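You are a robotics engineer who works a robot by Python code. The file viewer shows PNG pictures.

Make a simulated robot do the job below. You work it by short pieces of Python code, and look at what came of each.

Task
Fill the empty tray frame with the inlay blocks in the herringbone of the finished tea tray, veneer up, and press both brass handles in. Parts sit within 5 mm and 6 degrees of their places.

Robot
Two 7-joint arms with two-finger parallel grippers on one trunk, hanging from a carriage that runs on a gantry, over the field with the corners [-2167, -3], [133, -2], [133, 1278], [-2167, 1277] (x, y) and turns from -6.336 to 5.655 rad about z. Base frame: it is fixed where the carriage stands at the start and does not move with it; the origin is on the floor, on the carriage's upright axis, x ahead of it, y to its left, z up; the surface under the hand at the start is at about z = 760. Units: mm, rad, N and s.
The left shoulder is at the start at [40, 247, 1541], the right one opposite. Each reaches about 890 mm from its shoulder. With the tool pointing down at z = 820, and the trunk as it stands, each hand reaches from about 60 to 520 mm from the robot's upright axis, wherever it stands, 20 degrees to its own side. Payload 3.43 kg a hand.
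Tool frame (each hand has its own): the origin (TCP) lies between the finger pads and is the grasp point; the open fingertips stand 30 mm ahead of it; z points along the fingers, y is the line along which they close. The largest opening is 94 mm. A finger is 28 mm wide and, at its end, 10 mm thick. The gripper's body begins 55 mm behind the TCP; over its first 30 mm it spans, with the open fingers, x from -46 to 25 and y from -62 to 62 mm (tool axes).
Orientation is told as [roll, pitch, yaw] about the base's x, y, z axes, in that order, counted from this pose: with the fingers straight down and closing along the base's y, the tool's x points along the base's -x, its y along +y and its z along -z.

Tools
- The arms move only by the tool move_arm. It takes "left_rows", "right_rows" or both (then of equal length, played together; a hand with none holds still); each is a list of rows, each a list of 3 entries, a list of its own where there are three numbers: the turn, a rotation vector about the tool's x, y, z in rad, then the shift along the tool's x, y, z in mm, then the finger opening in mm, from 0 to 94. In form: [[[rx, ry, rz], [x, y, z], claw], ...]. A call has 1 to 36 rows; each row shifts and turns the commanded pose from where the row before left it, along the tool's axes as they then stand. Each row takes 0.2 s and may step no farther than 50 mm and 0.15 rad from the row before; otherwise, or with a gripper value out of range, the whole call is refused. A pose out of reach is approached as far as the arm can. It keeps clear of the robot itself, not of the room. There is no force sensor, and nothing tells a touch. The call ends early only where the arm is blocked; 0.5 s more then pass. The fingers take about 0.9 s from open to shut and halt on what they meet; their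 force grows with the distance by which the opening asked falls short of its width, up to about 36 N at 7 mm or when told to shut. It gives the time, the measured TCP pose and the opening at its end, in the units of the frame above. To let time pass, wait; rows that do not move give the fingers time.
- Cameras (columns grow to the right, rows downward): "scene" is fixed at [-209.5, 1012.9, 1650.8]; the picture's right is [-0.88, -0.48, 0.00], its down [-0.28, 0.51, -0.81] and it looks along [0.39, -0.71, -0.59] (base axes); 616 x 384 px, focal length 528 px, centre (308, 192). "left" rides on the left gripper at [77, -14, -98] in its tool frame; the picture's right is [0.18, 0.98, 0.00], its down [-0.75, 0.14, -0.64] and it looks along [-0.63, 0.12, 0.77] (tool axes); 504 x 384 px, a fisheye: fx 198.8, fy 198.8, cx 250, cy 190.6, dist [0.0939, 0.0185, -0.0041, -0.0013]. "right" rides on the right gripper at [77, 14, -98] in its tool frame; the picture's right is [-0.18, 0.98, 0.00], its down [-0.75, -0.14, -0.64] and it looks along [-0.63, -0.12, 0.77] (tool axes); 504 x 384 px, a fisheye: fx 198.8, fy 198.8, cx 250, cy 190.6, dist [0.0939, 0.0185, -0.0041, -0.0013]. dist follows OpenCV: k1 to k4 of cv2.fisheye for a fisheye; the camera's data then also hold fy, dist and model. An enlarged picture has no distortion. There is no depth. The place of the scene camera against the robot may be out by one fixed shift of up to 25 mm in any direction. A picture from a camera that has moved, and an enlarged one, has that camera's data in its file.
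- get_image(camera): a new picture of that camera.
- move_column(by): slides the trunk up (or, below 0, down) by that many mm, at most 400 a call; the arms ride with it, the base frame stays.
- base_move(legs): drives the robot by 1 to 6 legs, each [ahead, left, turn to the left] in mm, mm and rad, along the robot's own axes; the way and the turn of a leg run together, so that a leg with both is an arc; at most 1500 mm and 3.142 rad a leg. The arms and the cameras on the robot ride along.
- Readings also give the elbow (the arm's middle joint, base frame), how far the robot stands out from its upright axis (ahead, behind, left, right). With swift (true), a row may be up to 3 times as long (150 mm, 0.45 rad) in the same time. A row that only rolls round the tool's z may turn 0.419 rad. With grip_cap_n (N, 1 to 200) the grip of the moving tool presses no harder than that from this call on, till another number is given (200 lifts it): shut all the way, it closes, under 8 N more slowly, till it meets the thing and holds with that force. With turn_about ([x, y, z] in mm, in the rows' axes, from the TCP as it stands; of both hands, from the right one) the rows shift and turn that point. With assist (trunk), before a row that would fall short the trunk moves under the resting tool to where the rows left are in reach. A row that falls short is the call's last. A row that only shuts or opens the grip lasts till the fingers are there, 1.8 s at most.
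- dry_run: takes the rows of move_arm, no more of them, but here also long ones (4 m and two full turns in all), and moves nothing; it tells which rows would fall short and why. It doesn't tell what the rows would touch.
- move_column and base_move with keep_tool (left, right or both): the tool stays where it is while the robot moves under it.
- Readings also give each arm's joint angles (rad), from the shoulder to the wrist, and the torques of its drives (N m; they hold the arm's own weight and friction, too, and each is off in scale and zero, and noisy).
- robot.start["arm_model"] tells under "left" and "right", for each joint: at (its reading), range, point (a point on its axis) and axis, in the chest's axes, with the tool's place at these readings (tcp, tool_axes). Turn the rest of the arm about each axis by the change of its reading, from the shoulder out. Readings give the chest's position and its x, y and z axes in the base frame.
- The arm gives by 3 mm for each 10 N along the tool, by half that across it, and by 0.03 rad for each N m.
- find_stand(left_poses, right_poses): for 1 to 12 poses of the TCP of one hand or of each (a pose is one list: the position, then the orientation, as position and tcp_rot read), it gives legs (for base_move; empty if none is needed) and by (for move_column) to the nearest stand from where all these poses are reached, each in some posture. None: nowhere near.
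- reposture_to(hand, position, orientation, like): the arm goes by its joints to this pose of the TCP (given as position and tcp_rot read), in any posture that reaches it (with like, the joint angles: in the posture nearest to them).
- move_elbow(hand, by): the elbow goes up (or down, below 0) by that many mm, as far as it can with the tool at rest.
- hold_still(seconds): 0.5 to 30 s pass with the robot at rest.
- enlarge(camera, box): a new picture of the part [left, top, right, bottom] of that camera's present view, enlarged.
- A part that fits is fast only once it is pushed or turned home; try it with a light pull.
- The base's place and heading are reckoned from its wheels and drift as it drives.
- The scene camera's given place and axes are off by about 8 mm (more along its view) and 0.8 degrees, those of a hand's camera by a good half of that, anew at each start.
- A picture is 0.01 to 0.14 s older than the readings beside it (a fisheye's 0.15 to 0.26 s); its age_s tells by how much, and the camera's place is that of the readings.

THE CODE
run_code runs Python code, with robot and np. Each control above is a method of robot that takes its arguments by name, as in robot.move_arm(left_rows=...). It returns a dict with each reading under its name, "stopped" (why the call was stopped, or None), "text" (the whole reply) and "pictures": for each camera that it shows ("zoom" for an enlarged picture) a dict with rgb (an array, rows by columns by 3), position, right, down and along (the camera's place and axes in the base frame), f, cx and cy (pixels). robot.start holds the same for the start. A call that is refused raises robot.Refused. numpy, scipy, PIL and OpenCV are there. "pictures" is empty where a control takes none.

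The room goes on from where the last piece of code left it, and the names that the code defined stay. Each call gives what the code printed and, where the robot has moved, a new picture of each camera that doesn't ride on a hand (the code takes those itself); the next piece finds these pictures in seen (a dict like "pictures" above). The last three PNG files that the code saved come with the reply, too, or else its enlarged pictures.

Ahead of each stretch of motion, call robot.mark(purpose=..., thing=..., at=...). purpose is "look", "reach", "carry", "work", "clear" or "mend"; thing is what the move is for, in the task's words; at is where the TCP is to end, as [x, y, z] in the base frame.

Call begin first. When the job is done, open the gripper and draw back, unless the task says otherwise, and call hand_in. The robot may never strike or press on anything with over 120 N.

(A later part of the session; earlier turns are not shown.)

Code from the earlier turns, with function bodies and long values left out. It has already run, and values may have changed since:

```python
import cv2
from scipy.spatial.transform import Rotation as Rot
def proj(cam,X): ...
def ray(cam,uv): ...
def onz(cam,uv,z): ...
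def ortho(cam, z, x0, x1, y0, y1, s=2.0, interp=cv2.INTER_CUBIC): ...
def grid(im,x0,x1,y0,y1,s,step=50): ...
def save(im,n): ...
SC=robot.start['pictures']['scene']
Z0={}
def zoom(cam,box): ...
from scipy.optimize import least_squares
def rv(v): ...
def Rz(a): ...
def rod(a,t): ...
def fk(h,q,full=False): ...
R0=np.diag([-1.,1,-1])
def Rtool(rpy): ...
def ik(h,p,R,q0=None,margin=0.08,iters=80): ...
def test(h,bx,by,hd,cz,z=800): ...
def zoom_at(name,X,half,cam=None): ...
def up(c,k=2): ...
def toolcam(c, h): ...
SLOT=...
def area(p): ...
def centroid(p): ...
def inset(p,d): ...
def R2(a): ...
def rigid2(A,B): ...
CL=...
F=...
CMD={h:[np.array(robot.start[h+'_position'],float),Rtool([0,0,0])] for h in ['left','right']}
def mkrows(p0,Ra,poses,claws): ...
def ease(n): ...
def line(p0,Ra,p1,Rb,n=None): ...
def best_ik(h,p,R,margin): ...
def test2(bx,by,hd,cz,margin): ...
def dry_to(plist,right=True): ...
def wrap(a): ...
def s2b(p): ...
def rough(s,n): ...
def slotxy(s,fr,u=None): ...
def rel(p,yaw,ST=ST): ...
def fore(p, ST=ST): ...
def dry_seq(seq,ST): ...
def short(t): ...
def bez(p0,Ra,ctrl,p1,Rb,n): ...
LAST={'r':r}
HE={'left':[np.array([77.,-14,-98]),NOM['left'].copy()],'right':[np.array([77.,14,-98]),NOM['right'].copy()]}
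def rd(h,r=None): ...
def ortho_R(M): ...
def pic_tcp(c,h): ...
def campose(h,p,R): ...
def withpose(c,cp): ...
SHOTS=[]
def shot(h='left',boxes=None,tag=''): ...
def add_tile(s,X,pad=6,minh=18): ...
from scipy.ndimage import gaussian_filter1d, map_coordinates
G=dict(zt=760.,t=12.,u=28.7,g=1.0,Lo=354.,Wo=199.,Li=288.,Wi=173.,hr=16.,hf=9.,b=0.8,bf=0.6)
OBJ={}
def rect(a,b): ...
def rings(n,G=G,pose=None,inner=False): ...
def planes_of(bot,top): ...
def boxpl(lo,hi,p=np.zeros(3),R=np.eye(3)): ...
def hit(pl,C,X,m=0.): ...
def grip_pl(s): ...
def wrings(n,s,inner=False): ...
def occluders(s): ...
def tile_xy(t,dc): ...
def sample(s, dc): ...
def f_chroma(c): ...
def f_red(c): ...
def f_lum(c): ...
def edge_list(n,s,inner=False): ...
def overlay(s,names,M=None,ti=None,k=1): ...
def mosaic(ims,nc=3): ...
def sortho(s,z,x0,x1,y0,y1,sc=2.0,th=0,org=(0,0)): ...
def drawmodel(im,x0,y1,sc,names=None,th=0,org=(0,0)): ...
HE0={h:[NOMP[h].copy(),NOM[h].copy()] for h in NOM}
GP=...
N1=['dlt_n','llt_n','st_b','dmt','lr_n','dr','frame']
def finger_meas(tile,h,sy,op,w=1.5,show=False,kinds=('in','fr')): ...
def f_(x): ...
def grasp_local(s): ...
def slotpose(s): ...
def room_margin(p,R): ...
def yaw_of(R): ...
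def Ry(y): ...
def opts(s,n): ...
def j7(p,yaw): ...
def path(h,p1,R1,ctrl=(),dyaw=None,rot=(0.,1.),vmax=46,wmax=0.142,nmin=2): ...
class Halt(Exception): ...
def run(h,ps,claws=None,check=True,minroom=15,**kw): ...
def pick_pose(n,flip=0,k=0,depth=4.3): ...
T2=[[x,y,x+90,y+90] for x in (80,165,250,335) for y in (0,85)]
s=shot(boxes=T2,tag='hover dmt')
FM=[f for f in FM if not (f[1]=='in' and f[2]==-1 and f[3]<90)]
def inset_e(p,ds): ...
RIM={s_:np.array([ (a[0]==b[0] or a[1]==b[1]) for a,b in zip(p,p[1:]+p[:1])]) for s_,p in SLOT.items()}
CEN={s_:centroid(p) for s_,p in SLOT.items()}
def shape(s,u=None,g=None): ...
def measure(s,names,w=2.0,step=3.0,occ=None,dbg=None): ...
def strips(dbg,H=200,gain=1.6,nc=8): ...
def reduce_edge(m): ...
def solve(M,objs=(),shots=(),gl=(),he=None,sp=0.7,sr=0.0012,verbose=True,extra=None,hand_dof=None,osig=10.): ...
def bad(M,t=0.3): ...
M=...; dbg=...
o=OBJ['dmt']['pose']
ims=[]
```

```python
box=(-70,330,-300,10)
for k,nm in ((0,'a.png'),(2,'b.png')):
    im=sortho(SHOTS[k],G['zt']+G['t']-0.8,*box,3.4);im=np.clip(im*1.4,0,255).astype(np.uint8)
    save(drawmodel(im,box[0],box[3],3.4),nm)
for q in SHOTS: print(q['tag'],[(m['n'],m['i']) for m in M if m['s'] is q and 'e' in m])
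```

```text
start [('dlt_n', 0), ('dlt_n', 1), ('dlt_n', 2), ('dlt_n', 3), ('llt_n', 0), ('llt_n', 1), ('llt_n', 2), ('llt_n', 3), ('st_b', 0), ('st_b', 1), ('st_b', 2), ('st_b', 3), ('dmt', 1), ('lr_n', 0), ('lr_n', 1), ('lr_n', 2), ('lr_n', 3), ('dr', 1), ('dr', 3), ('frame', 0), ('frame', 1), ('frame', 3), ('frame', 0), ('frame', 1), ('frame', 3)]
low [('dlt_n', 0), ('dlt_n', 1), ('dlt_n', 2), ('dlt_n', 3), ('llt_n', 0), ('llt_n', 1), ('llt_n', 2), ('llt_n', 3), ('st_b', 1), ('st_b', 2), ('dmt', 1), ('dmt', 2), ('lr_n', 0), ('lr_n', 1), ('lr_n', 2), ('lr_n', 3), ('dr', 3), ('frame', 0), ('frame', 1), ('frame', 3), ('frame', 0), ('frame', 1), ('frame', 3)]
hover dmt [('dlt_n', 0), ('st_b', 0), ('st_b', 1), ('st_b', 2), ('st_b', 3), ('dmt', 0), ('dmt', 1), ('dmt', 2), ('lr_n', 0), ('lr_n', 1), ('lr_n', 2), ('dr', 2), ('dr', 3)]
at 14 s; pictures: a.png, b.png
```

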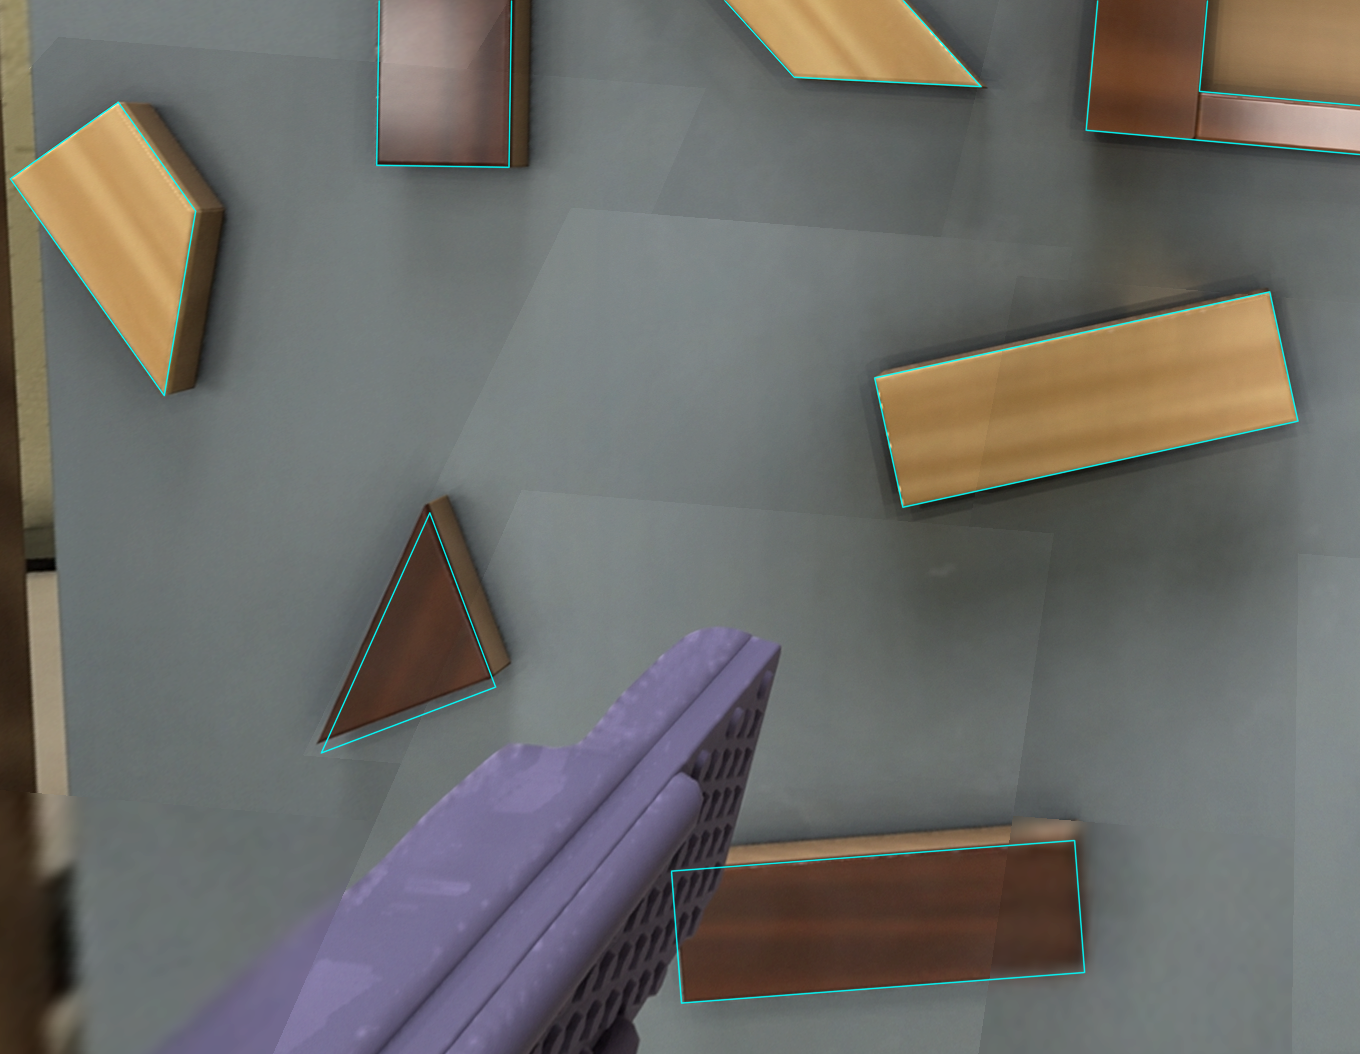

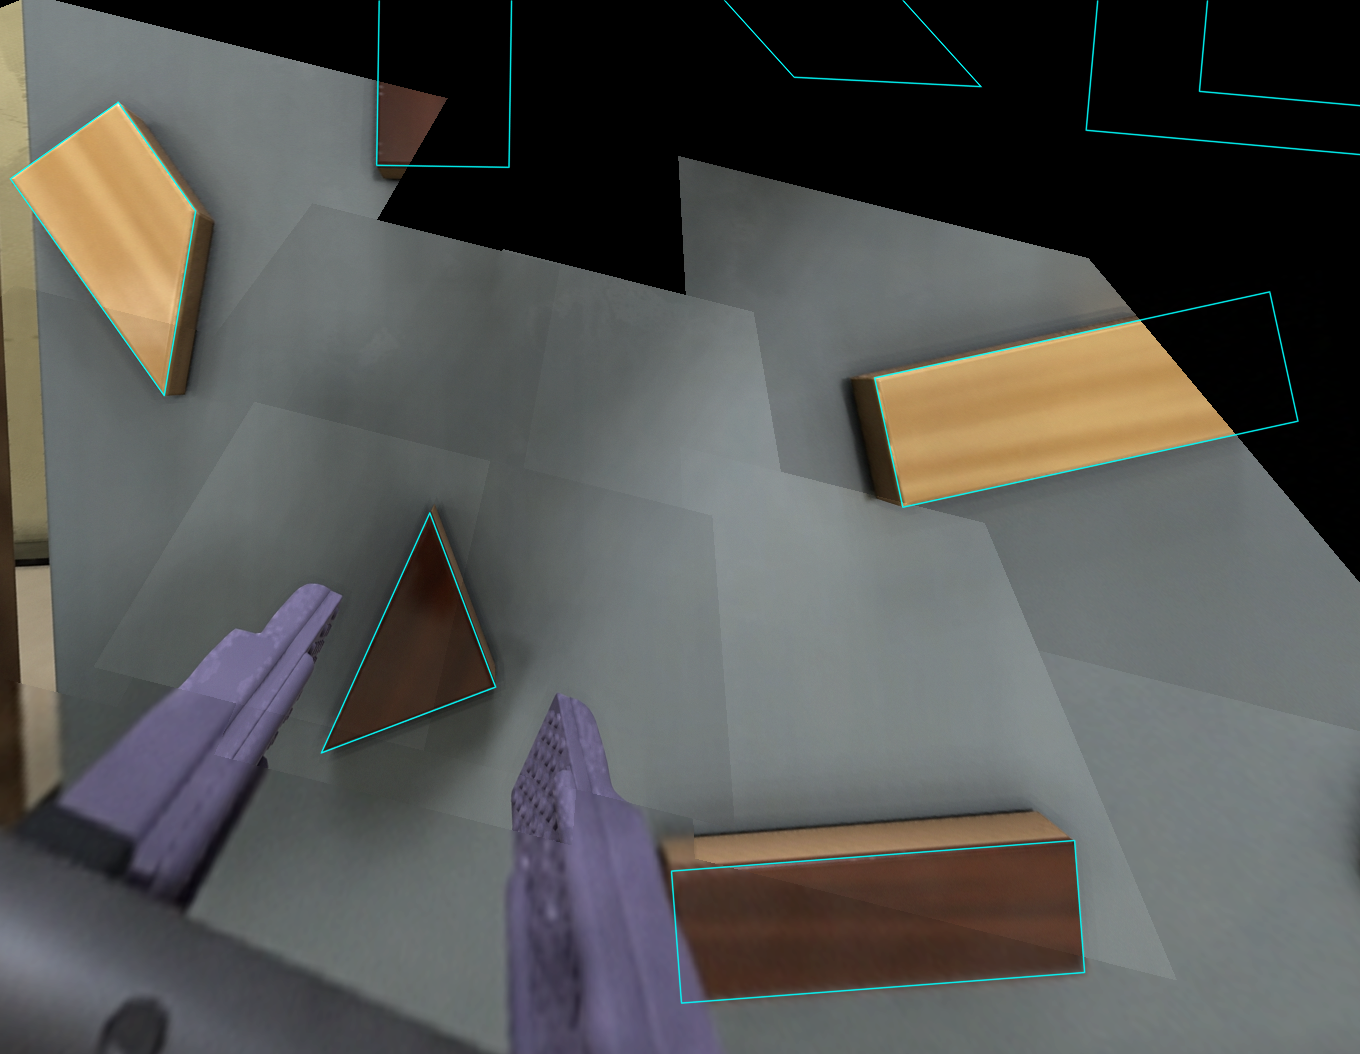

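```python
zn=zoom('scene',[320,155,470,250])
a=up(Z0['near1_s'])[250:500,720:1050];b=up(zn)[250:500,720:1050]
save(cv2.resize(np.hstack([a,b]),None,fx=2,fy=2,interpolation=cv2.INTER_CUBIC),'a.png')
for q in SHOTS: print(q['raw']['age_s'],[t['age_s'] for t in q['tiles']])
s2=shot(boxes=T2,tag='again');SHOTS.pop()
print([float(np.abs(a['rgb'].astype(int)-b['rgb']).mean().round(2)) for a,b in zip(s2['tiles'],s['tiles'])])
```

```text
0.197 [0.197, 0.197, 0.197, 0.197, 0.197, 0.197, 0.197, 0.197, 0.197, 0.197, 0.197, 0.197]
0.183 [0.183, 0.183, 0.183, 0.183, 0.183, 0.183, 0.183, 0.183, 0.183, 0.183, 0.183, 0.183]
0.196 [0.196, 0.196, 0.196, 0.196, 0.196, 0.196, 0.196, 0.196, 0.196]
[6.51, 3.04, 11.31, 0.96, 2.61, 6.14, 11.73, 3.35]
at 14 s; pictures: a.png
```

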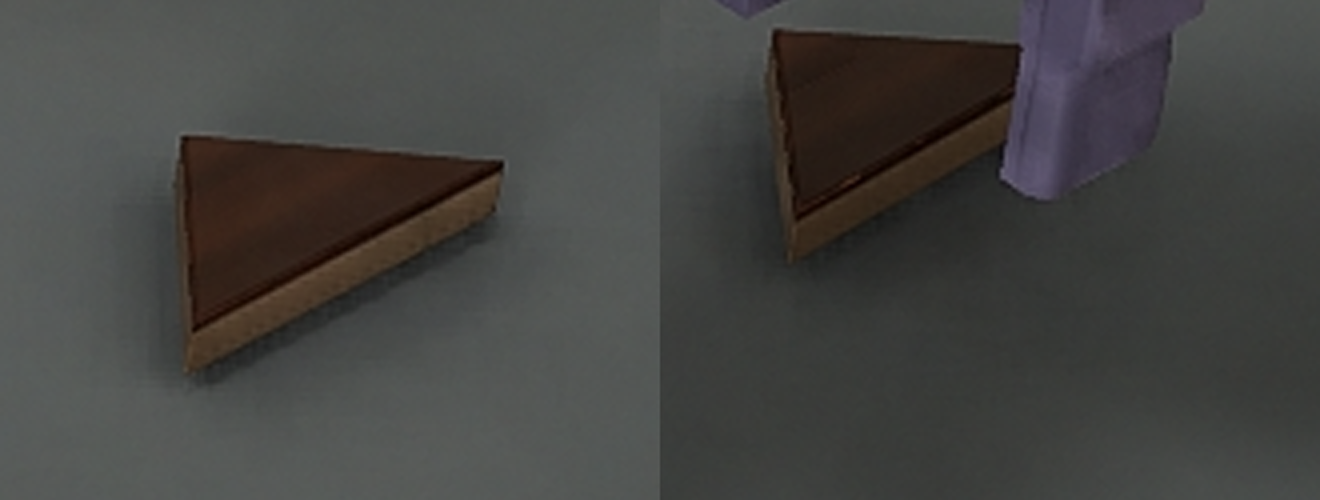

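```python
print({a:b for a,b in zn.items() if a!='rgb'});print({a:b for a,b in Z0['near1_s'].items() if a!='rgb'})
save(np.vstack([Z0['near1_s']['rgb'],zn['rgb']]),'a.png')
save(mosaic([s['tiles'][3]['rgb'],s2['tiles'][3]['rgb'],s['tiles'][6]['rgb'],s2['tiles'][6]['rgb']],2),'b.png')
print([(round(t['f'],1),t['cx'],t['cy']) for t in s['tiles']]);print([(round(t['f'],1),t['cx'],t['cy']) for t in s2['tiles']])
```

```text
{'position': array([-209.5, 1012.9, 1650.8]), 'right': array([-0.8763, -0.4818,  0.    ]), 'down': array([-0.2824,  0.5136, -0.8102]), 'along': array([ 0.3904, -0.71  , -0.5861]), 'f': 2132.3, 'cx': -43.7, 'cy': 149.6, 'age_s': 0.079}
{'position': array([-209.5, 1012.9, 1650.8]), 'right': array([-0.8763, -0.4818,  0.    ]), 'down': array([-0.2824,  0.5136, -0.8102]), 'along': array([ 0.3904, -0.71  , -0.5861]), 'f': 2132.3, 'cx': -43.7, 'cy': 149.6, 'age_s': 0.074}
[(296.8, 636.5, 636.5), (715.4, 803.7, 530.9), (666.4, 433.5, 863.0), (972.5, 472.1, 580.1), (658.3, 49.0, 858.7), (966.1, 4.6, 579.6), (302.3, -144.5, 648.1), (695.5, -311.7, 526.5), (947.2, 248.0, 516.4)]
[(296.8, 636.5, 636.5), (715.4, 803.7, 530.9), (666.4, 433.5, 863.0), (972.5, 472.1, 580.1), (658.3, 49.0, 858.7), (966.1, 4.6, 579.6), (302.3, -144.5, 648.1), (695.5, -311.7, 526.5)]
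at 14 s; pictures: a.png, b.png
```

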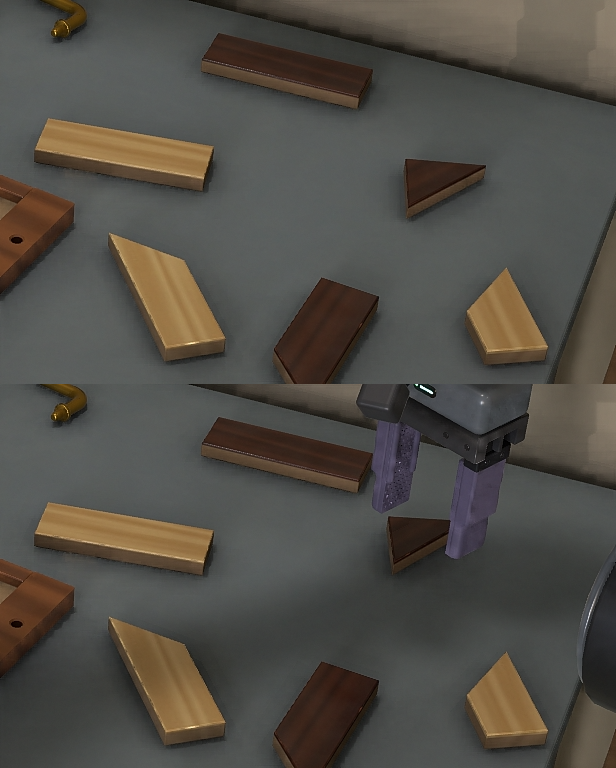

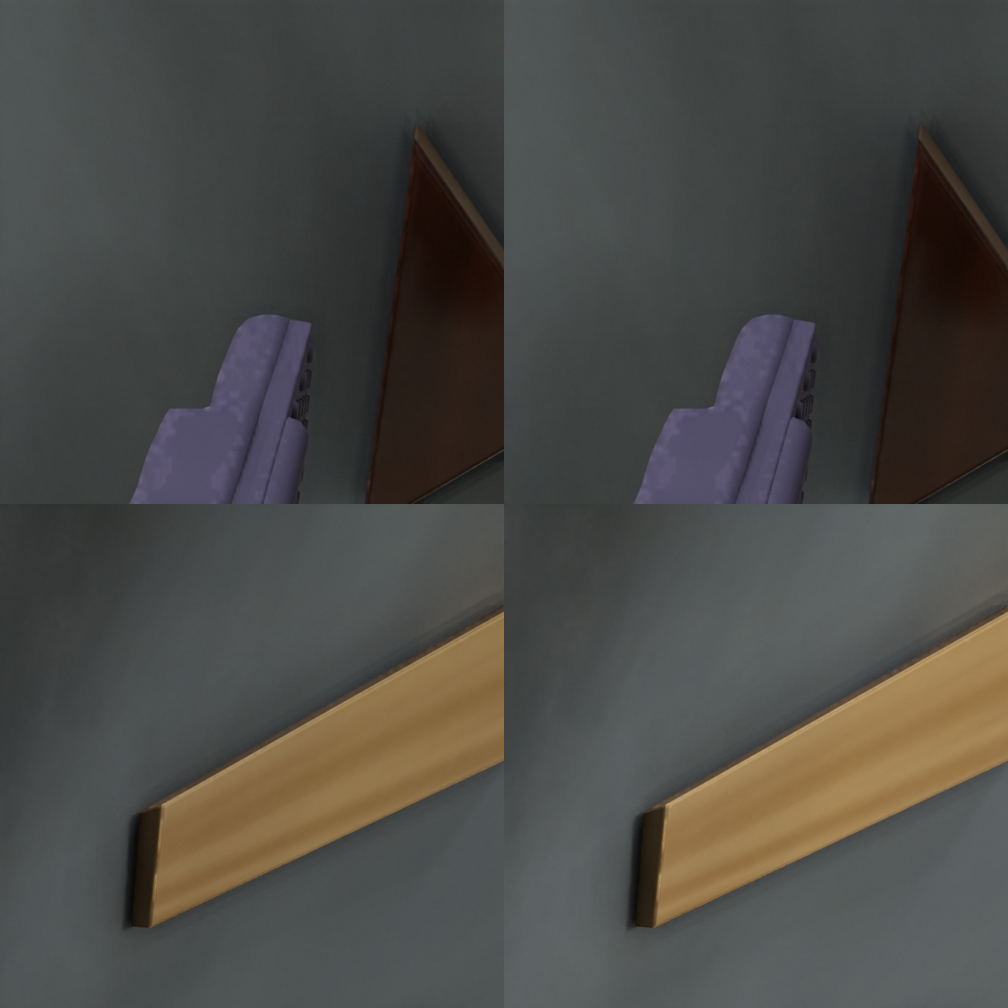

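```python
zn2=zoom('scene',[385,160,465,215]);save(up(zn2),'a.png')
r_=robot.get_image(camera='scene')['pictures']['scene']
save(cv2.resize(np.hstack([SC['rgb'][150:250,370:470],r_['rgb'][150:250,370:470]]),None,fx=6,fy=6,interpolation=cv2.INTER_CUBIC),'b.png')
s2['p']=s['p'];s2['R']=s['R']
save(up(s2['raw']),'c.png')
```

```text
at 14 s; pictures: a.png, b.png, c.png
```

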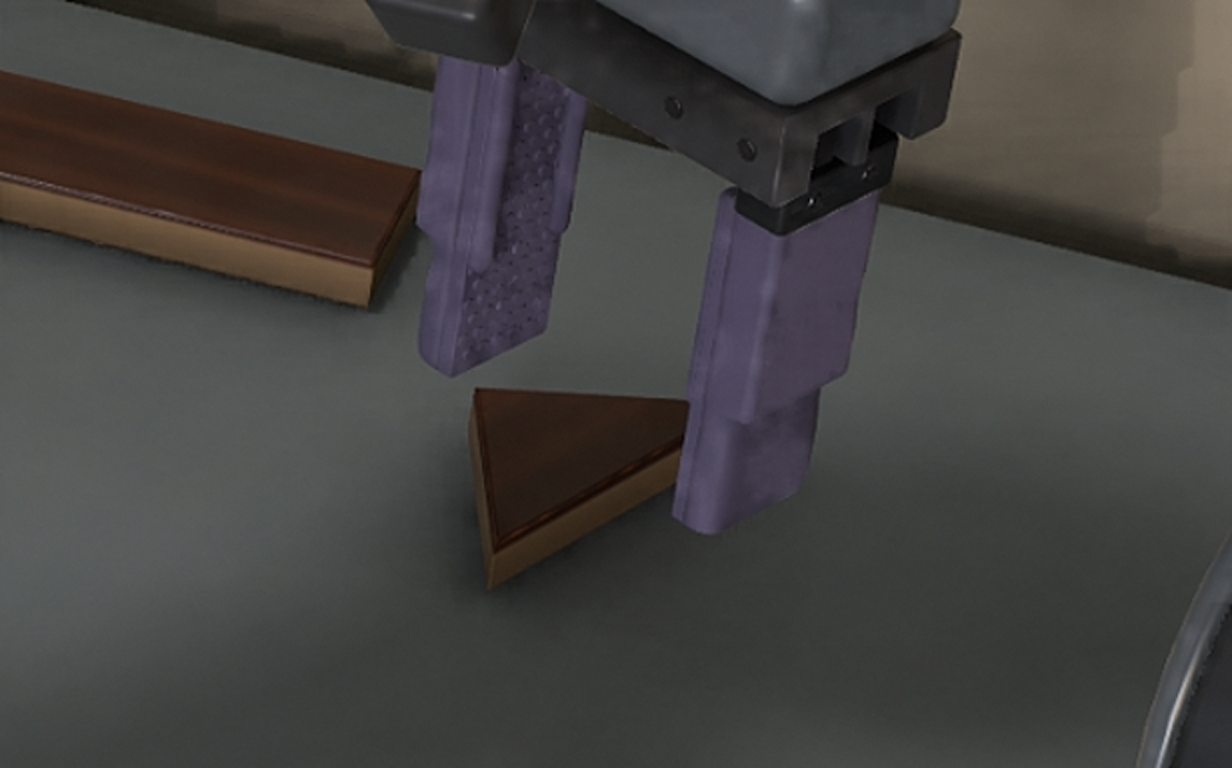

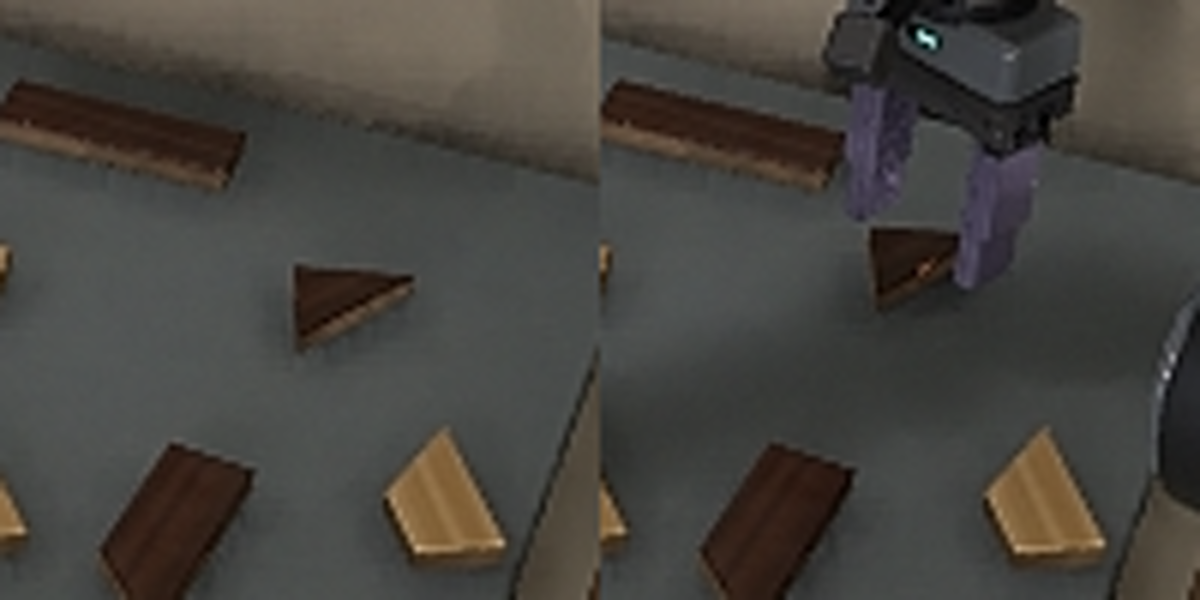

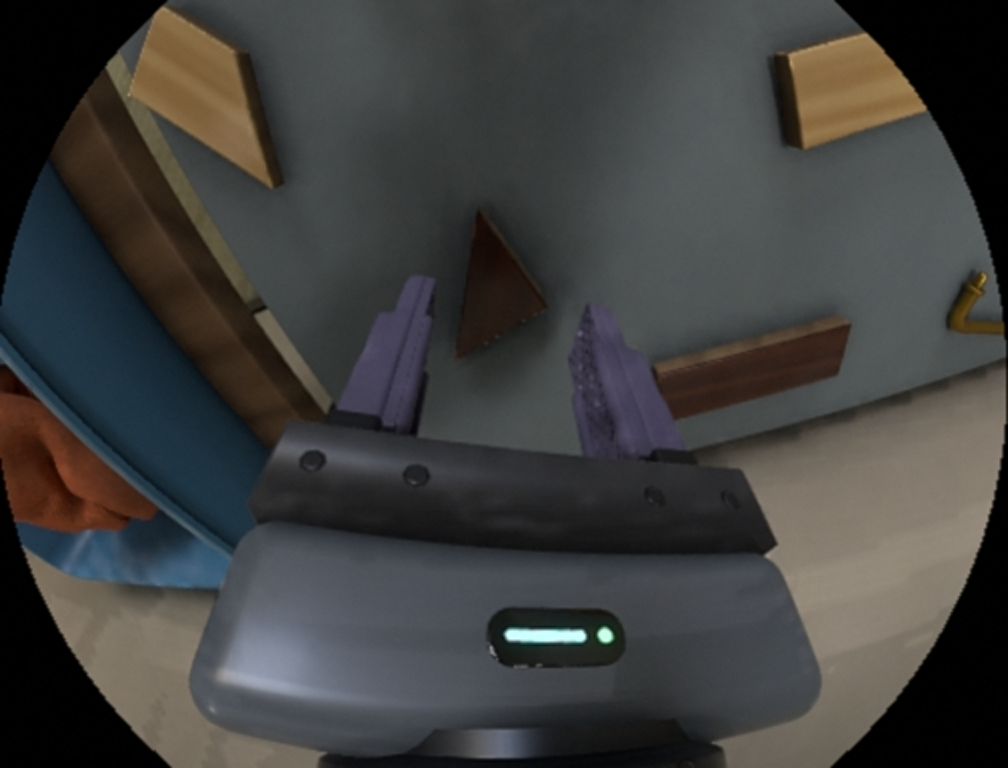

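```python
HE['scene']=[np.zeros(3),np.eye(3)]
Rs=ortho_R(np.c_[SC['right'],SC['down'],SC['along']])
S0={'h':'scene','raw':SC,'tiles':[Z0[k] for k in ('near1_s','near2_s','frame_s','far_s','h1_s')],'p0':SC['position'].copy(),'R0':Rs,'p':SC['position'].copy(),'R':Rs.copy(),'tag':'scene0','sp':20,'sr':0.02}
PX=[];XX=[]
for n in ['dlt_n','llt_n','st_b','lr_n','dr']:
    k,c=CL[n];X=rings(n)['top'];w_=onz(Z0[k],np.array(c)/2,772)[:,:2]+[-19,4]
    for uv,q in zip(c,w_): XX.append(X[np.argmin(np.linalg.norm(X[:,:2]-q,axis=1))]);PX.append((Z0[k],np.array(uv)/2))
Xf=rings('frame')['top']
for uv,q in zip([(66,397),(391,167),(1085,446),(797,729)],F[:4,:2]): XX.append(Xf[np.argmin(np.linalg.norm(Xf[:,:2]-q,axis=1))]);PX.append((Z0['frame_s'],np.array(uv)/2))
def f_(x):
    R=rv(x[3:])@Rs;p=SC['position']+x[:3]
    return np.concatenate([tile_xy(t,(X-p)@R)+0.5-uv for X,(t,uv) in zip(XX,PX)]+[x[:3]/30])
so=least_squares(f_,np.zeros(6),loss='soft_l1');print(so.x.round(3),np.abs(so.fun).mean())
S0['p']=SC['position']+so.x[:3];S0['R']=rv(so.x[3:])@Rs
def tri(obs):
    A=np.zeros((3,3));b=np.zeros(3);L=[]
    for sh,t,uv in obs:
        c=withpose(t,campose(sh['h'],sh['p'],sh['R']));d=ray(c,np.array(uv,float));Pm=np.eye(3)-np.outer(d,d);A+=Pm;b+=Pm@c['position'];L.append((Pm,c['position']))
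    X=np.linalg.solve(A,b);return X.round(1),[round(float(np.linalg.norm(Pm@(X-c))),2) for Pm,c in L]
print('apex now',tri([(S0,zn2,(237.5,194.5)),(s,s['tiles'][8],(363.5,338.5))]))
print('end now',tri([(S0,zn2,(248.5,272.5)),(s,s['tiles'][8],(192.5,90))]))
print('scene start',onz(withpose(Z0['near1_s'],(S0['p'],S0['R'])),np.array(CL['dmt'][1])/2,G['zt']+12).round(1))
print('scene now',onz(withpose(zn2,(S0['p'],S0['R'])),np.array([(237.5,194.5),(248.5,272.5)]),G['zt']+12).round(1))
print(rings('dmt')['top'].round(1))
```

```text
[-3.610e-01 -5.198e+00 -7.952e+00 -1.000e-03  8.000e-03 -9.000e-03] 0.877242367411575
apex now (array([  79.3, -170. ,  804.4]), [4.2, 4.2])
end now (array([  62.4, -132.9,  796.4]), [2.96, 2.96])
scene start [[  73.6 -188.7  771.9]
 [  22.6 -208.8  771.9]
 [  54.3 -136.6  771.9]]
scene now [[  94.2 -212.8  771.9]
 [  72.9 -164.   771.9]]
[[  25.9 -209.9  771.4]
 [  74.6 -191.5  771.4]
 [  56.2 -142.8  771.4]]
at 14 s; pictures: none, as the robot has not moved
```

```python
r=robot.hold_still(seconds=0.5);LAST['r']=r;print(r['t'],r['left_position'],r['left_tcp_rot'])
s3=shot(boxes=T2,tag='hover dmt2');s3['cmd']=[a.copy() for a in CMD['left']]
zn3=zoom('scene',[385,160,465,215]);save(up(zn3),'a.png');save(up(s3['raw']),'b.png')
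```

```text
14.1 [59.9, -177.8, 827.6] [-0.004, 0.0, -1.993]
at 14 s; pictures: scene, a.png, b.png
```

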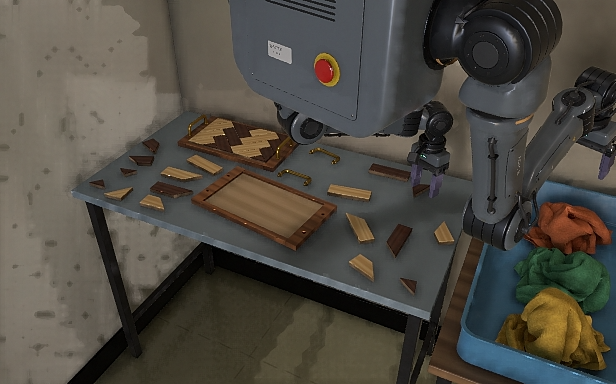

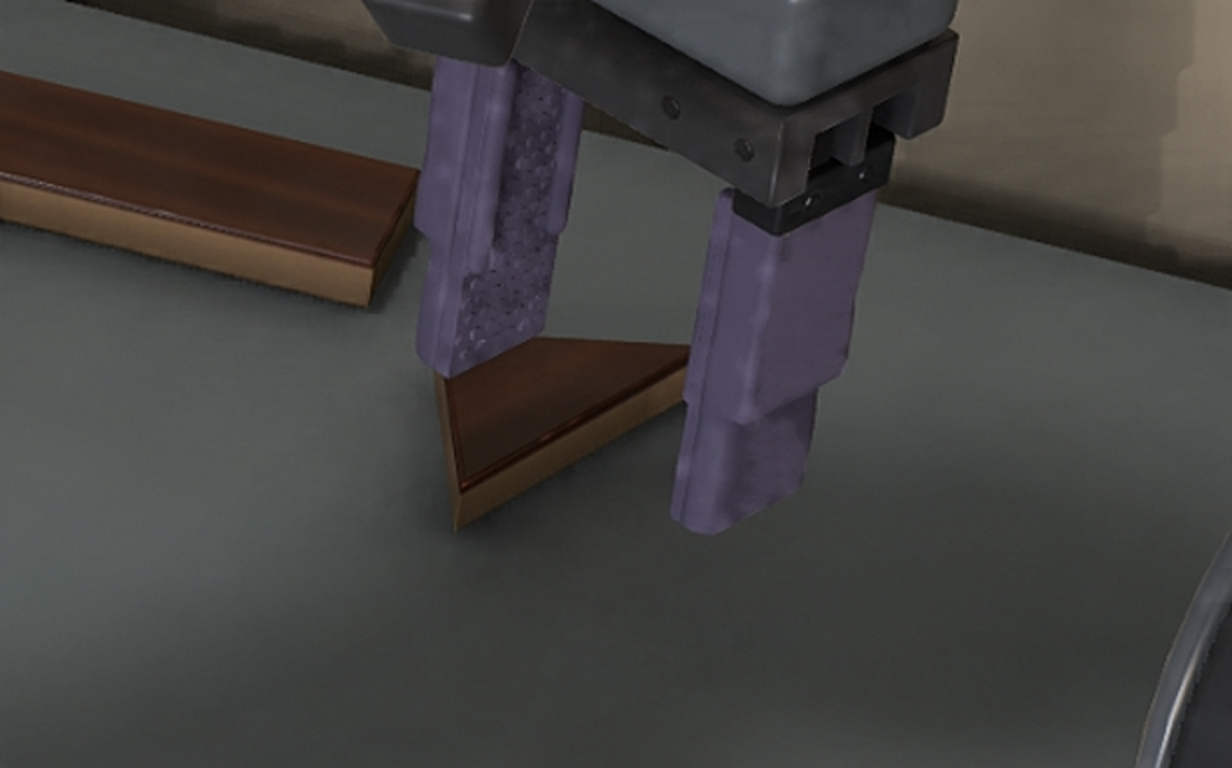

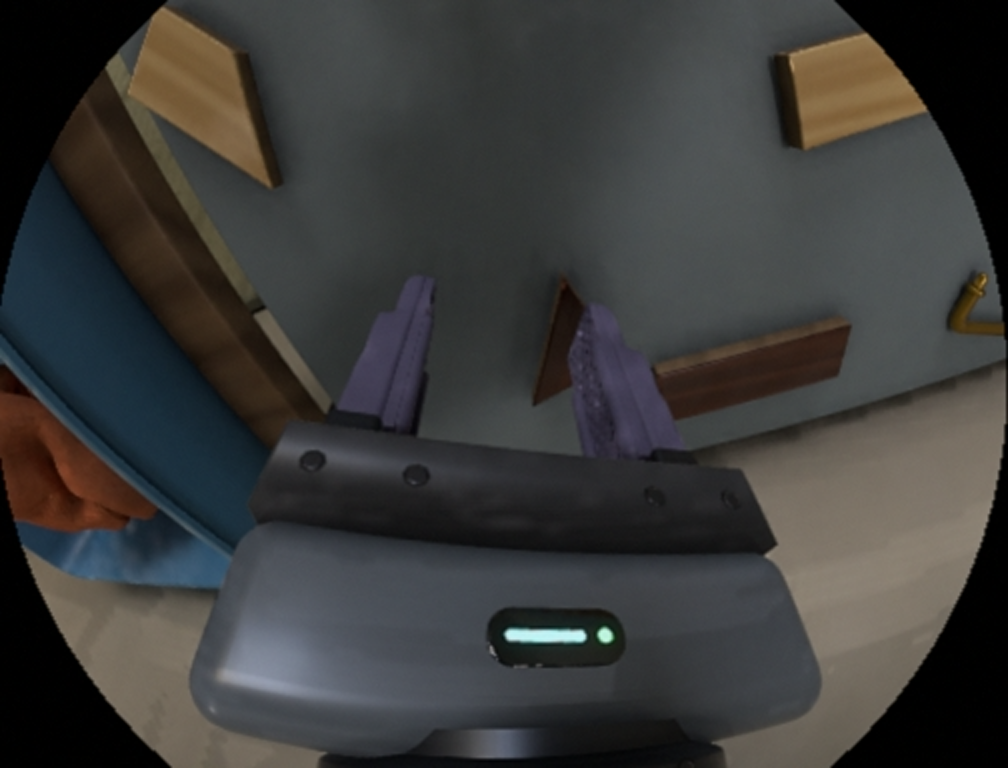

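```python
s['skip']=['dmt'];SHOTS[0]['skip']=['dmt'];SHOTS[1]['skip']=['dmt'];s['sp']=2.;s['sr']=0.004
s3['p']=s['p'].copy();s3['R']=s['R'].copy()
c=withpose(s3['raw'],campose('left',s3['p'],s3['R']))
E=onz(c,np.array([(565,283),(533,405)])/2,771.5);print(E.round(1))
print('scene',onz(withpose(zn3,(S0['p'],S0['R'])),np.array([(463,486)])/2,G['zt']+12).round(1))
old=rings('dmt')['top'];t_,th_,e=rigid2(old[[2,0],:2],E[:,:2])
o=OBJ['dmt']['pose'];OBJ['dmt']['pose']=np.r_[R2(th_)@o[:2]+t_,o[2]+th_]
add_tile(s3,rings('dmt')['mid'],pad=10)
def names_for(q,names): return [n for n in names if n not in q.get('skip',[])]
for w in (3,1.5):
    M=sum([measure(q,names_for(q,N1),w=w) for q in SHOTS],[])
    solve(M,N1,SHOTS,['zt','t','u','g','gr','Lo','Li','Wo','hr','hf','fb','fx'],'left')
print(bad(M),OBJ['dmt']['pose'],rings('dmt')['top'].round(1))
print(s['p'],s3['p'],s3['cmd'][0],np.degrees(Rot.from_matrix(s3['R']@R0).as_euler('xyz')).round(2))
save(overlay(s3,['dmt'],M,ti=[8],k=2)[0],'a.png')
```

```text
[[  85.1 -180.7  771.5]
 [  57.2 -249.   771.5]]
scene [[  85.3 -179.6  771.9]]
edges 68 of 68 median |e| 0.038 max 0.53
{'zt': (760.23, 1.1), 't': (11.75, 0.2), 'u': (28.26, 0.09), 'g': (1.15, 0.11), 'gr': (0.46, 0.1), 'Lo': (347.34, 1.46), 'Li': (282.82, 1.2), 'Wo': (199.72, 0.21), 'hr': (15.46, 0.94), 'hf': (8.48, 0.94), 'fb': (0.53, 0.22), 'fx': (13.98, 0.3)}
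HE [ 2.13 -3.38 -4.83] [-0.22  0.16  0.42] sd [0.479  0.2458 0.6908 0.0012 0.0013 0.0013]
edges 68 of 68 median |e| 0.044 max 0.47
{'zt': (760.14, 1.1), 't': (11.85, 0.2), 'u': (28.26, 0.09), 'g': (1.18, 0.11), 'gr': (0.46, 0.1), 'Lo': (347.33, 1.45), 'Li': (283.31, 1.2), 'Wo': (199.69, 0.21), 'hr': (15.58, 0.94), 'hf': (8.37, 0.93), 'fb': (0.52, 0.22), 'fx': (13.98, 0.3)}
HE [ 2.13 -3.43 -4.8 ] [-0.24  0.16  0.42] sd [0.4791 0.2455 0.6908 0.0012 0.0013 0.0013]
[('start', 'llt_n', False, 0, 'bot', [-0.42, -0.05]), ('start', 'st_b', False, 0, 'bot', [0.31, 0.4]), ('low', 'dlt_n', False, 2, 'bot', [-0.24, 0.36]), ('low', 'st_b', False, 2, 'mid', [-0.14, 0.47]), ('hover dmt2', 'st_b', False, 0, 'bot', [-0.24, 0.31])] [  83.06838593 -220.2103626     1.98075396] [[  58.5 -250.1  772. ]
 [ 106.2 -229.3  772. ]
 [  85.5 -181.6  772. ]]
[  58.72023552 -178.72330223  828.06962454] [  59.18896379 -178.74136739  827.59917198] [  59.49645143 -179.04259061  826.81519916] [-3.0000e-01 -2.0000e-02 -1.1427e+02]
at 14 s; pictures: a.png
```

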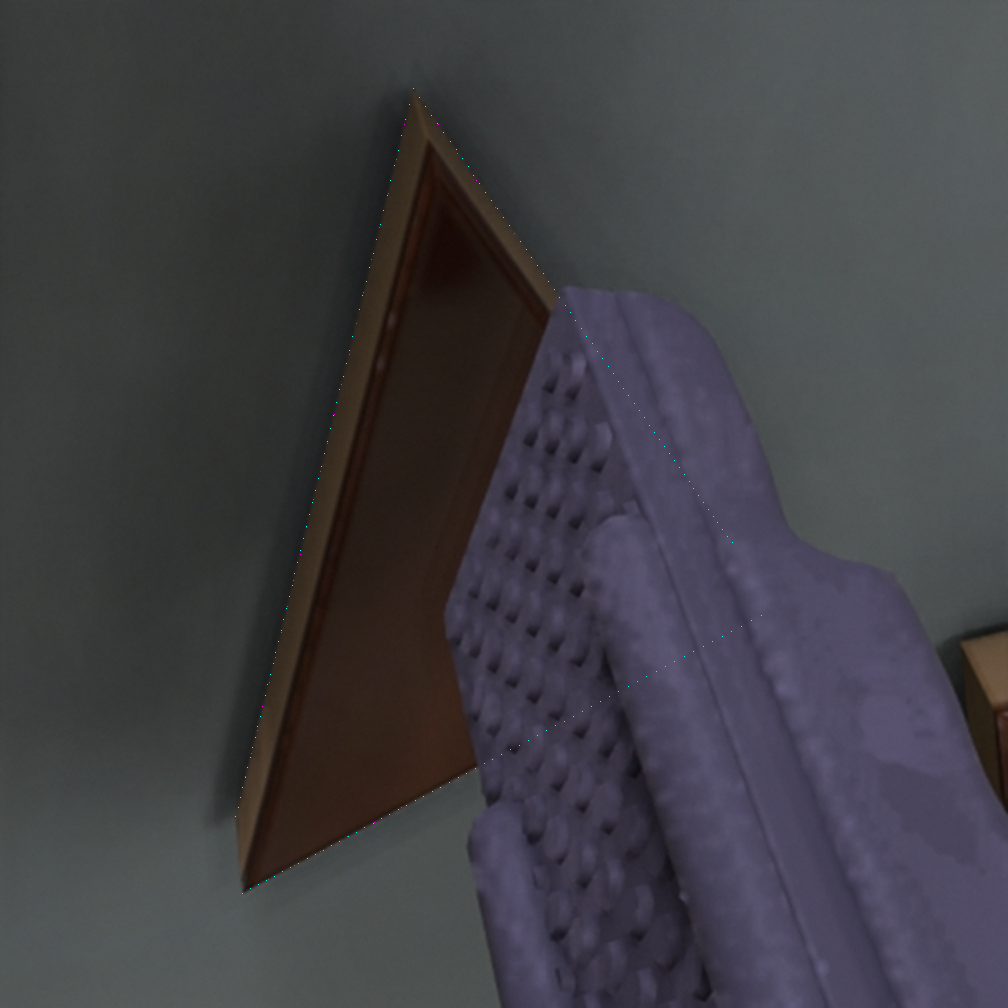

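```python
GP['u']=(28.284,0.01);GP['t']=(12,0.02)
def fkpose(h,r_):
    pos,Rt=fk(h,r_[h+'_joint angles']);Rb=Rz(BASE[2]);return np.array([BASE[0],BASE[1],r_['chest position'][2]])+Rb@pos,Rb@Rt
BASE=[125.3,279.3,-1.8315]
def shot(h='left',boxes=None,tag='',keep=True):
    raw=robot.get_image(camera=h)['pictures'][h]
    p1,Ra=rd(h);p2,Rb=pic_tcp(raw,h);p3,Rc=fkpose(h,LAST['r'])
    p=(p1+p2+p3)/3;R=ortho_R(Ra+Rb+0.5*Rc)
    s={'h':h,'raw':raw,'tiles':[],'p0':p,'R0':R,'p':p.copy(),'R':R.copy(),'open':LAST['r'][h+'_gripper_width'],'tag':tag,'rd':LAST['r'],'cmd':[a.copy() for a in CMD[h]],'ps':(p1,p2,p3)}
    for b in boxes or []: s['tiles'].append(zoom(h,b))
    if keep: SHOTS.append(s)
    return s
def hold(ps,n=2): return ps+[ps[-1]]*n
def aim(s,p,R):
    # command that brings the true pose to (p,R), given the error seen in shot s
    return p+(s['cmd'][0]-s['p']),s['cmd'][1]@s['R'].T@R
def eul(R): return np.degrees(Rot.from_matrix(R@R0).as_euler('xyz')).round(2)
M=sum([measure(q,names_for(q,N1),w=1.5) for q in SHOTS],[])
solve(M,N1,SHOTS,['zt','t','u','g','gr','Lo','Li','Wo','hr','hf','fb','fx'],'left')
ALLM=M
p,R,wd=pick_pose('dmt',0,np.pi);pc,Rc=aim(s3,p,R);print(p,pc,eul(Rc))
robot.mark(purpose='reach',thing='inlay block (dark corner triangle)',at=p.tolist())
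ps=hold(path('left',pc,Rc,ctrl=[pc+[0,0,32],pc+[0,0,28]],vmax=22))
r=run('left',ps)
s=shot(boxes=T2,tag='at dmt');add_tile(s,rings('dmt')['mid'],pad=8)
for w in (2.5,1.2):
    M=measure(s,N1,w=w);solve(M,['dmt'],[s])
p2,R2_,_=pick_pose('dmt',0,np.pi)
print(len(ps),'pose',s['p'].round(2),eul(s['R']),'want',p2.round(2),eul(R2_),'readings',np.round(s['ps'],1),bad(M))
save(overlay(s,['dmt'],M,ti=[8],k=2)[0],'a.png')
```

```text
edges 68 of 68 median |e| 0.043 max 0.48
{'zt': (759.92, 0.86), 't': (12.0, 0.02), 'u': (28.28, 0.01), 'g': (1.23, 0.08), 'gr': (0.48, 0.08), 'Lo': (347.56, 1.18), 'Li': (283.36, 0.97), 'Wo': (199.71, 0.2), 'hr': (15.57, 0.93), 'hf': (8.43, 0.93), 'fb': (0.52, 0.22), 'fx': (13.98, 0.3)}
HE [ 2.15 -3.39 -4.8 ] [-0.23  0.15  0.42] sd [0.4782 0.2347 0.6899 0.0012 0.0013 0.0013]
[  89.14013254 -222.73250158  797.61638916] [  89.53895824 -222.99034878  796.86438087] [ 3.1000e-01  1.0000e-02 -1.1162e+02]
edges 9 of 9 median |e| 0.02 max 0.07
edges 9 of 9 median |e| 0.028 max 0.07
7 pose [  87.8  -223.01  796.81] [   0.28    0.32 -111.84] want [  89.2  -222.81  797.62] [   0.      0.   -111.45] readings [[  88.2 -222.8  797.7]
 [  88.1 -221.5  796.4]
 [  87.4 -221.7  796.7]] []
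at 17 s; pictures: scene, a.png
```

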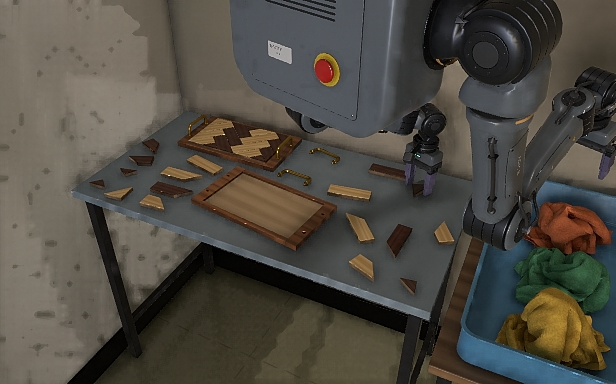

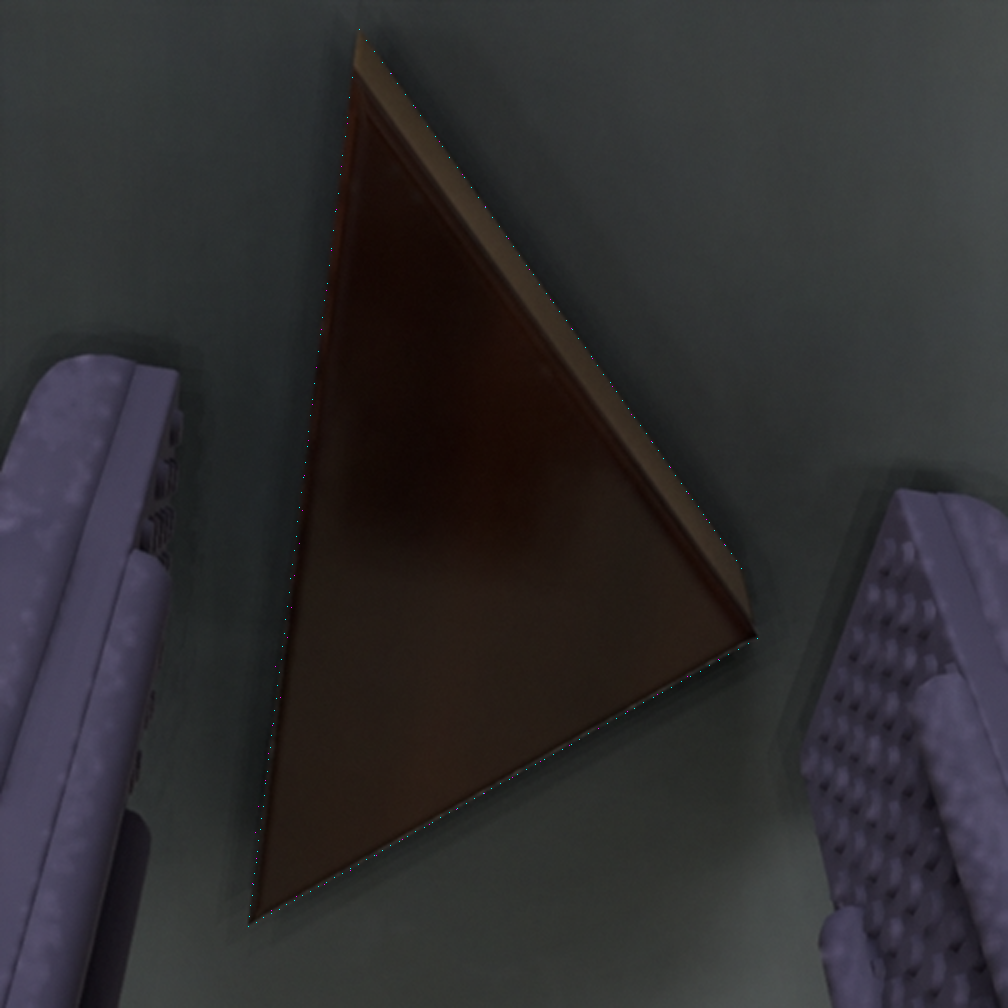

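```python
def to_hand(n,s,flip=0):
    o=OBJ[n];x,y,th=o['pose'];Rb=s['R'].T@Rz(th);t=s['R'].T@(np.array([x,y,G['zt']+G['t']+(G['hf'] if o['on']=='frame' else 0)])-s['p'])
    Q=R0@Rb;a=np.arctan2(Q[1,0],Q[0,0]);tl=Rot.from_matrix(Q@Rz(-a)).as_rotvec()
    o['pose']=np.array([t[0],t[1],a,t[2],tl[0],tl[1]]);o['on']='hand';o['z0']=t[2]
def hand_T(n):
    q=OBJ[n]['pose'];return np.array([q[0],q[1],q[3]]),R0@rv([q[4],q[5],0])@Rz(q[2])
r=run('left',[tuple(CMD['left'])],0,check=False,grip_cap_n=12);print(r['t'],r['left_gripper_width'],r['left_position'])
sg=shot(boxes=T2,tag='grip dmt');add_tile(sg,rings('dmt')['mid'],pad=8)
for w in (2.5,1.2):
    M=measure(sg,N1,w=w);solve(M,['dmt'],[sg])
print(sg['p'].round(2),eul(sg['R']),OBJ['dmt']['pose'],bad(M))
tc=withpose(sg['raw'],HE['left'])
save(overlay(sg,['dmt'],M,ti=[8],k=2)[0],'a.png')
save(up(zoom_at('scene',s['p']+[20,-5,-20],30,SC)),'b.png')
```

```text
18.6 38.2 [88.1, -222.7, 797.6]
edges 9 of 9 median |e| 0.026 max 0.07
edges 9 of 9 median |e| 0.031 max 0.08
[  86.84 -222.43  796.74] [   0.26    0.31 -111.82] [  81.14054358 -219.67256154    1.97959742] []
at 19 s; pictures: scene, a.png, b.png
```

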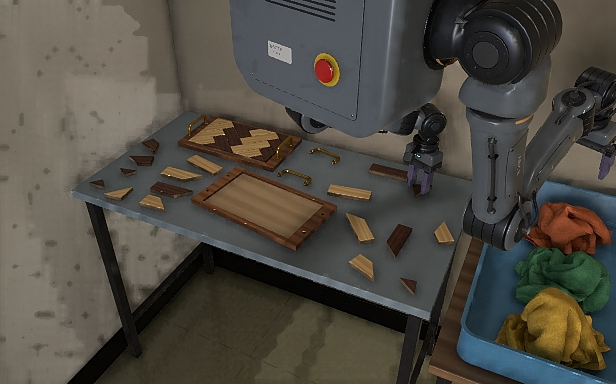

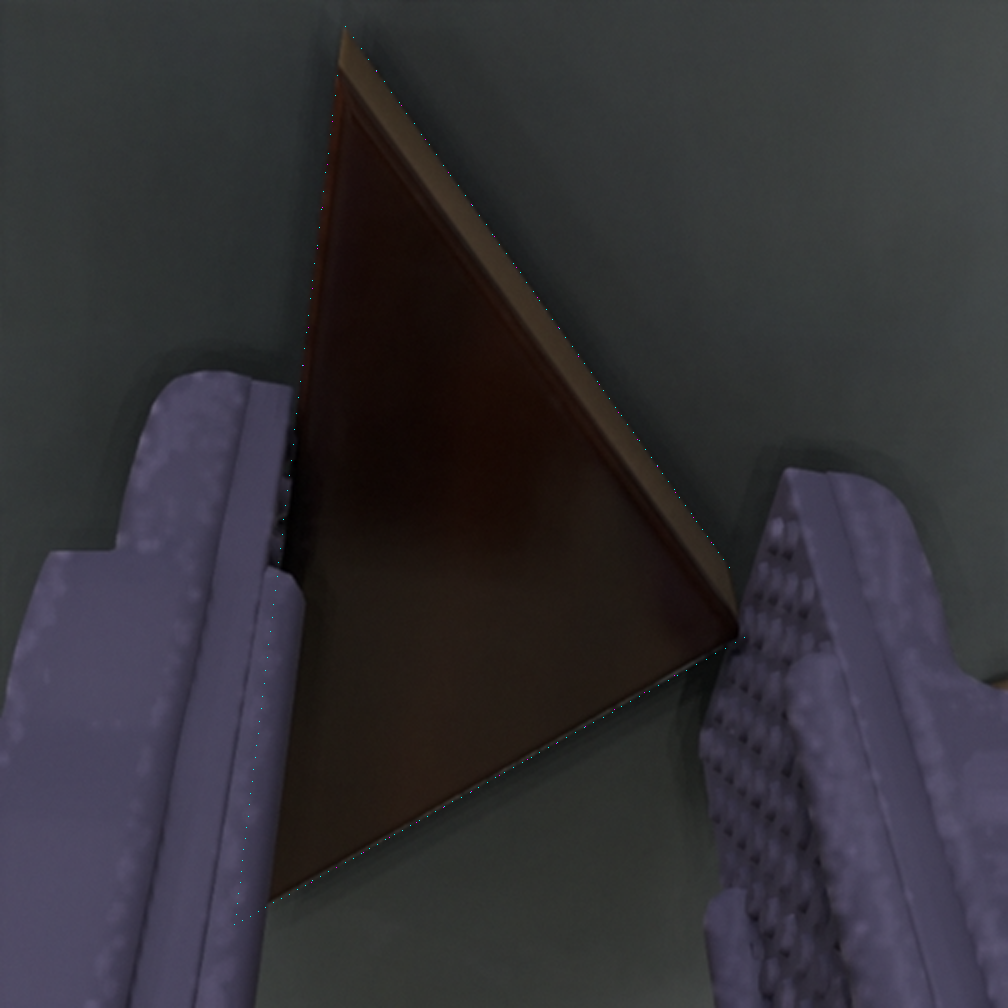

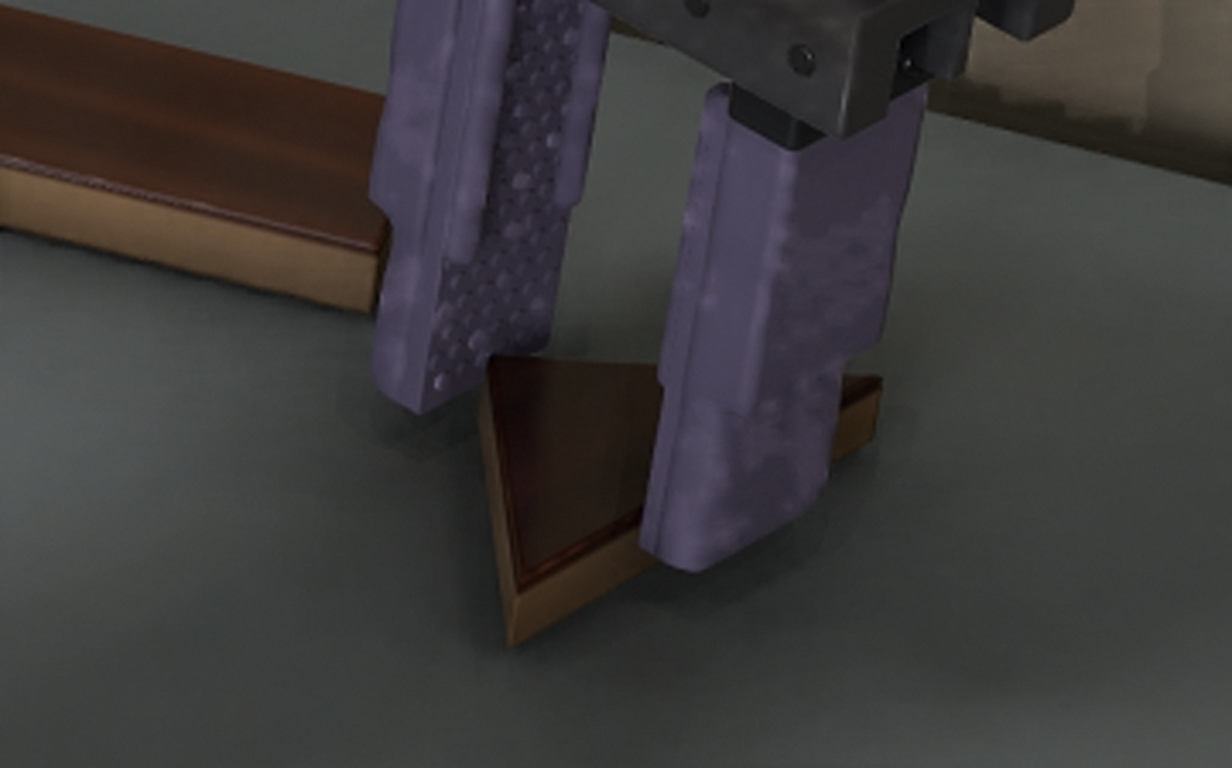

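```python
zs=zoom_at('scene',sg['p']+[20,-5,-28],17,SC);print(zs['f'])
def draw3(im,t,cp,pts,k,col,closed=True,sh=(0,0)):
    uv=(tile_xy(t,(np.array(pts)-cp[0])@cp[1])+0.5)*k-0.5+sh
    cv2.polylines(im,[np.round(uv*16).astype(np.int32)],closed,col,1,cv2.LINE_AA,4);return uv
def tips(s):
    w=s['open']/2+G['fb'];return [np.array([[14,sy*w,10],[14,sy*w,30],[-14,sy*w,30],[-14,sy*w,10]])@s['R'].T+s['p'] for sy in(-1,1)]
im=np.clip(up(zs)*1.7,0,255).astype(np.uint8);im0=im.copy();cp=(S0['p'],S0['R']);r_=rings('dmt')
print(draw3(im,zs,cp,r_['mid'],2,(0,255,255)).round(),draw3(im,zs,cp,r_['bot'],2,(0,255,255)).round())
for q in tips(sg): print(draw3(im,zs,cp,q,2,(255,255,0),False).round())
save(im,'a.png');save(im0,'b.png')
```

```text
8440.3
[[1038.  294.]
 [ 422.  261.]
 [ 469.  621.]] [[1020.  396.]
 [ 406.  362.]
 [ 453.  724.]]
[[685. 371.]
 [653. 556.]
 [859. 440.]
 [892. 256.]]
[[343. 171.]
 [314. 354.]
 [521. 241.]
 [551.  59.]]
at 19 s; pictures: a.png, b.png
```

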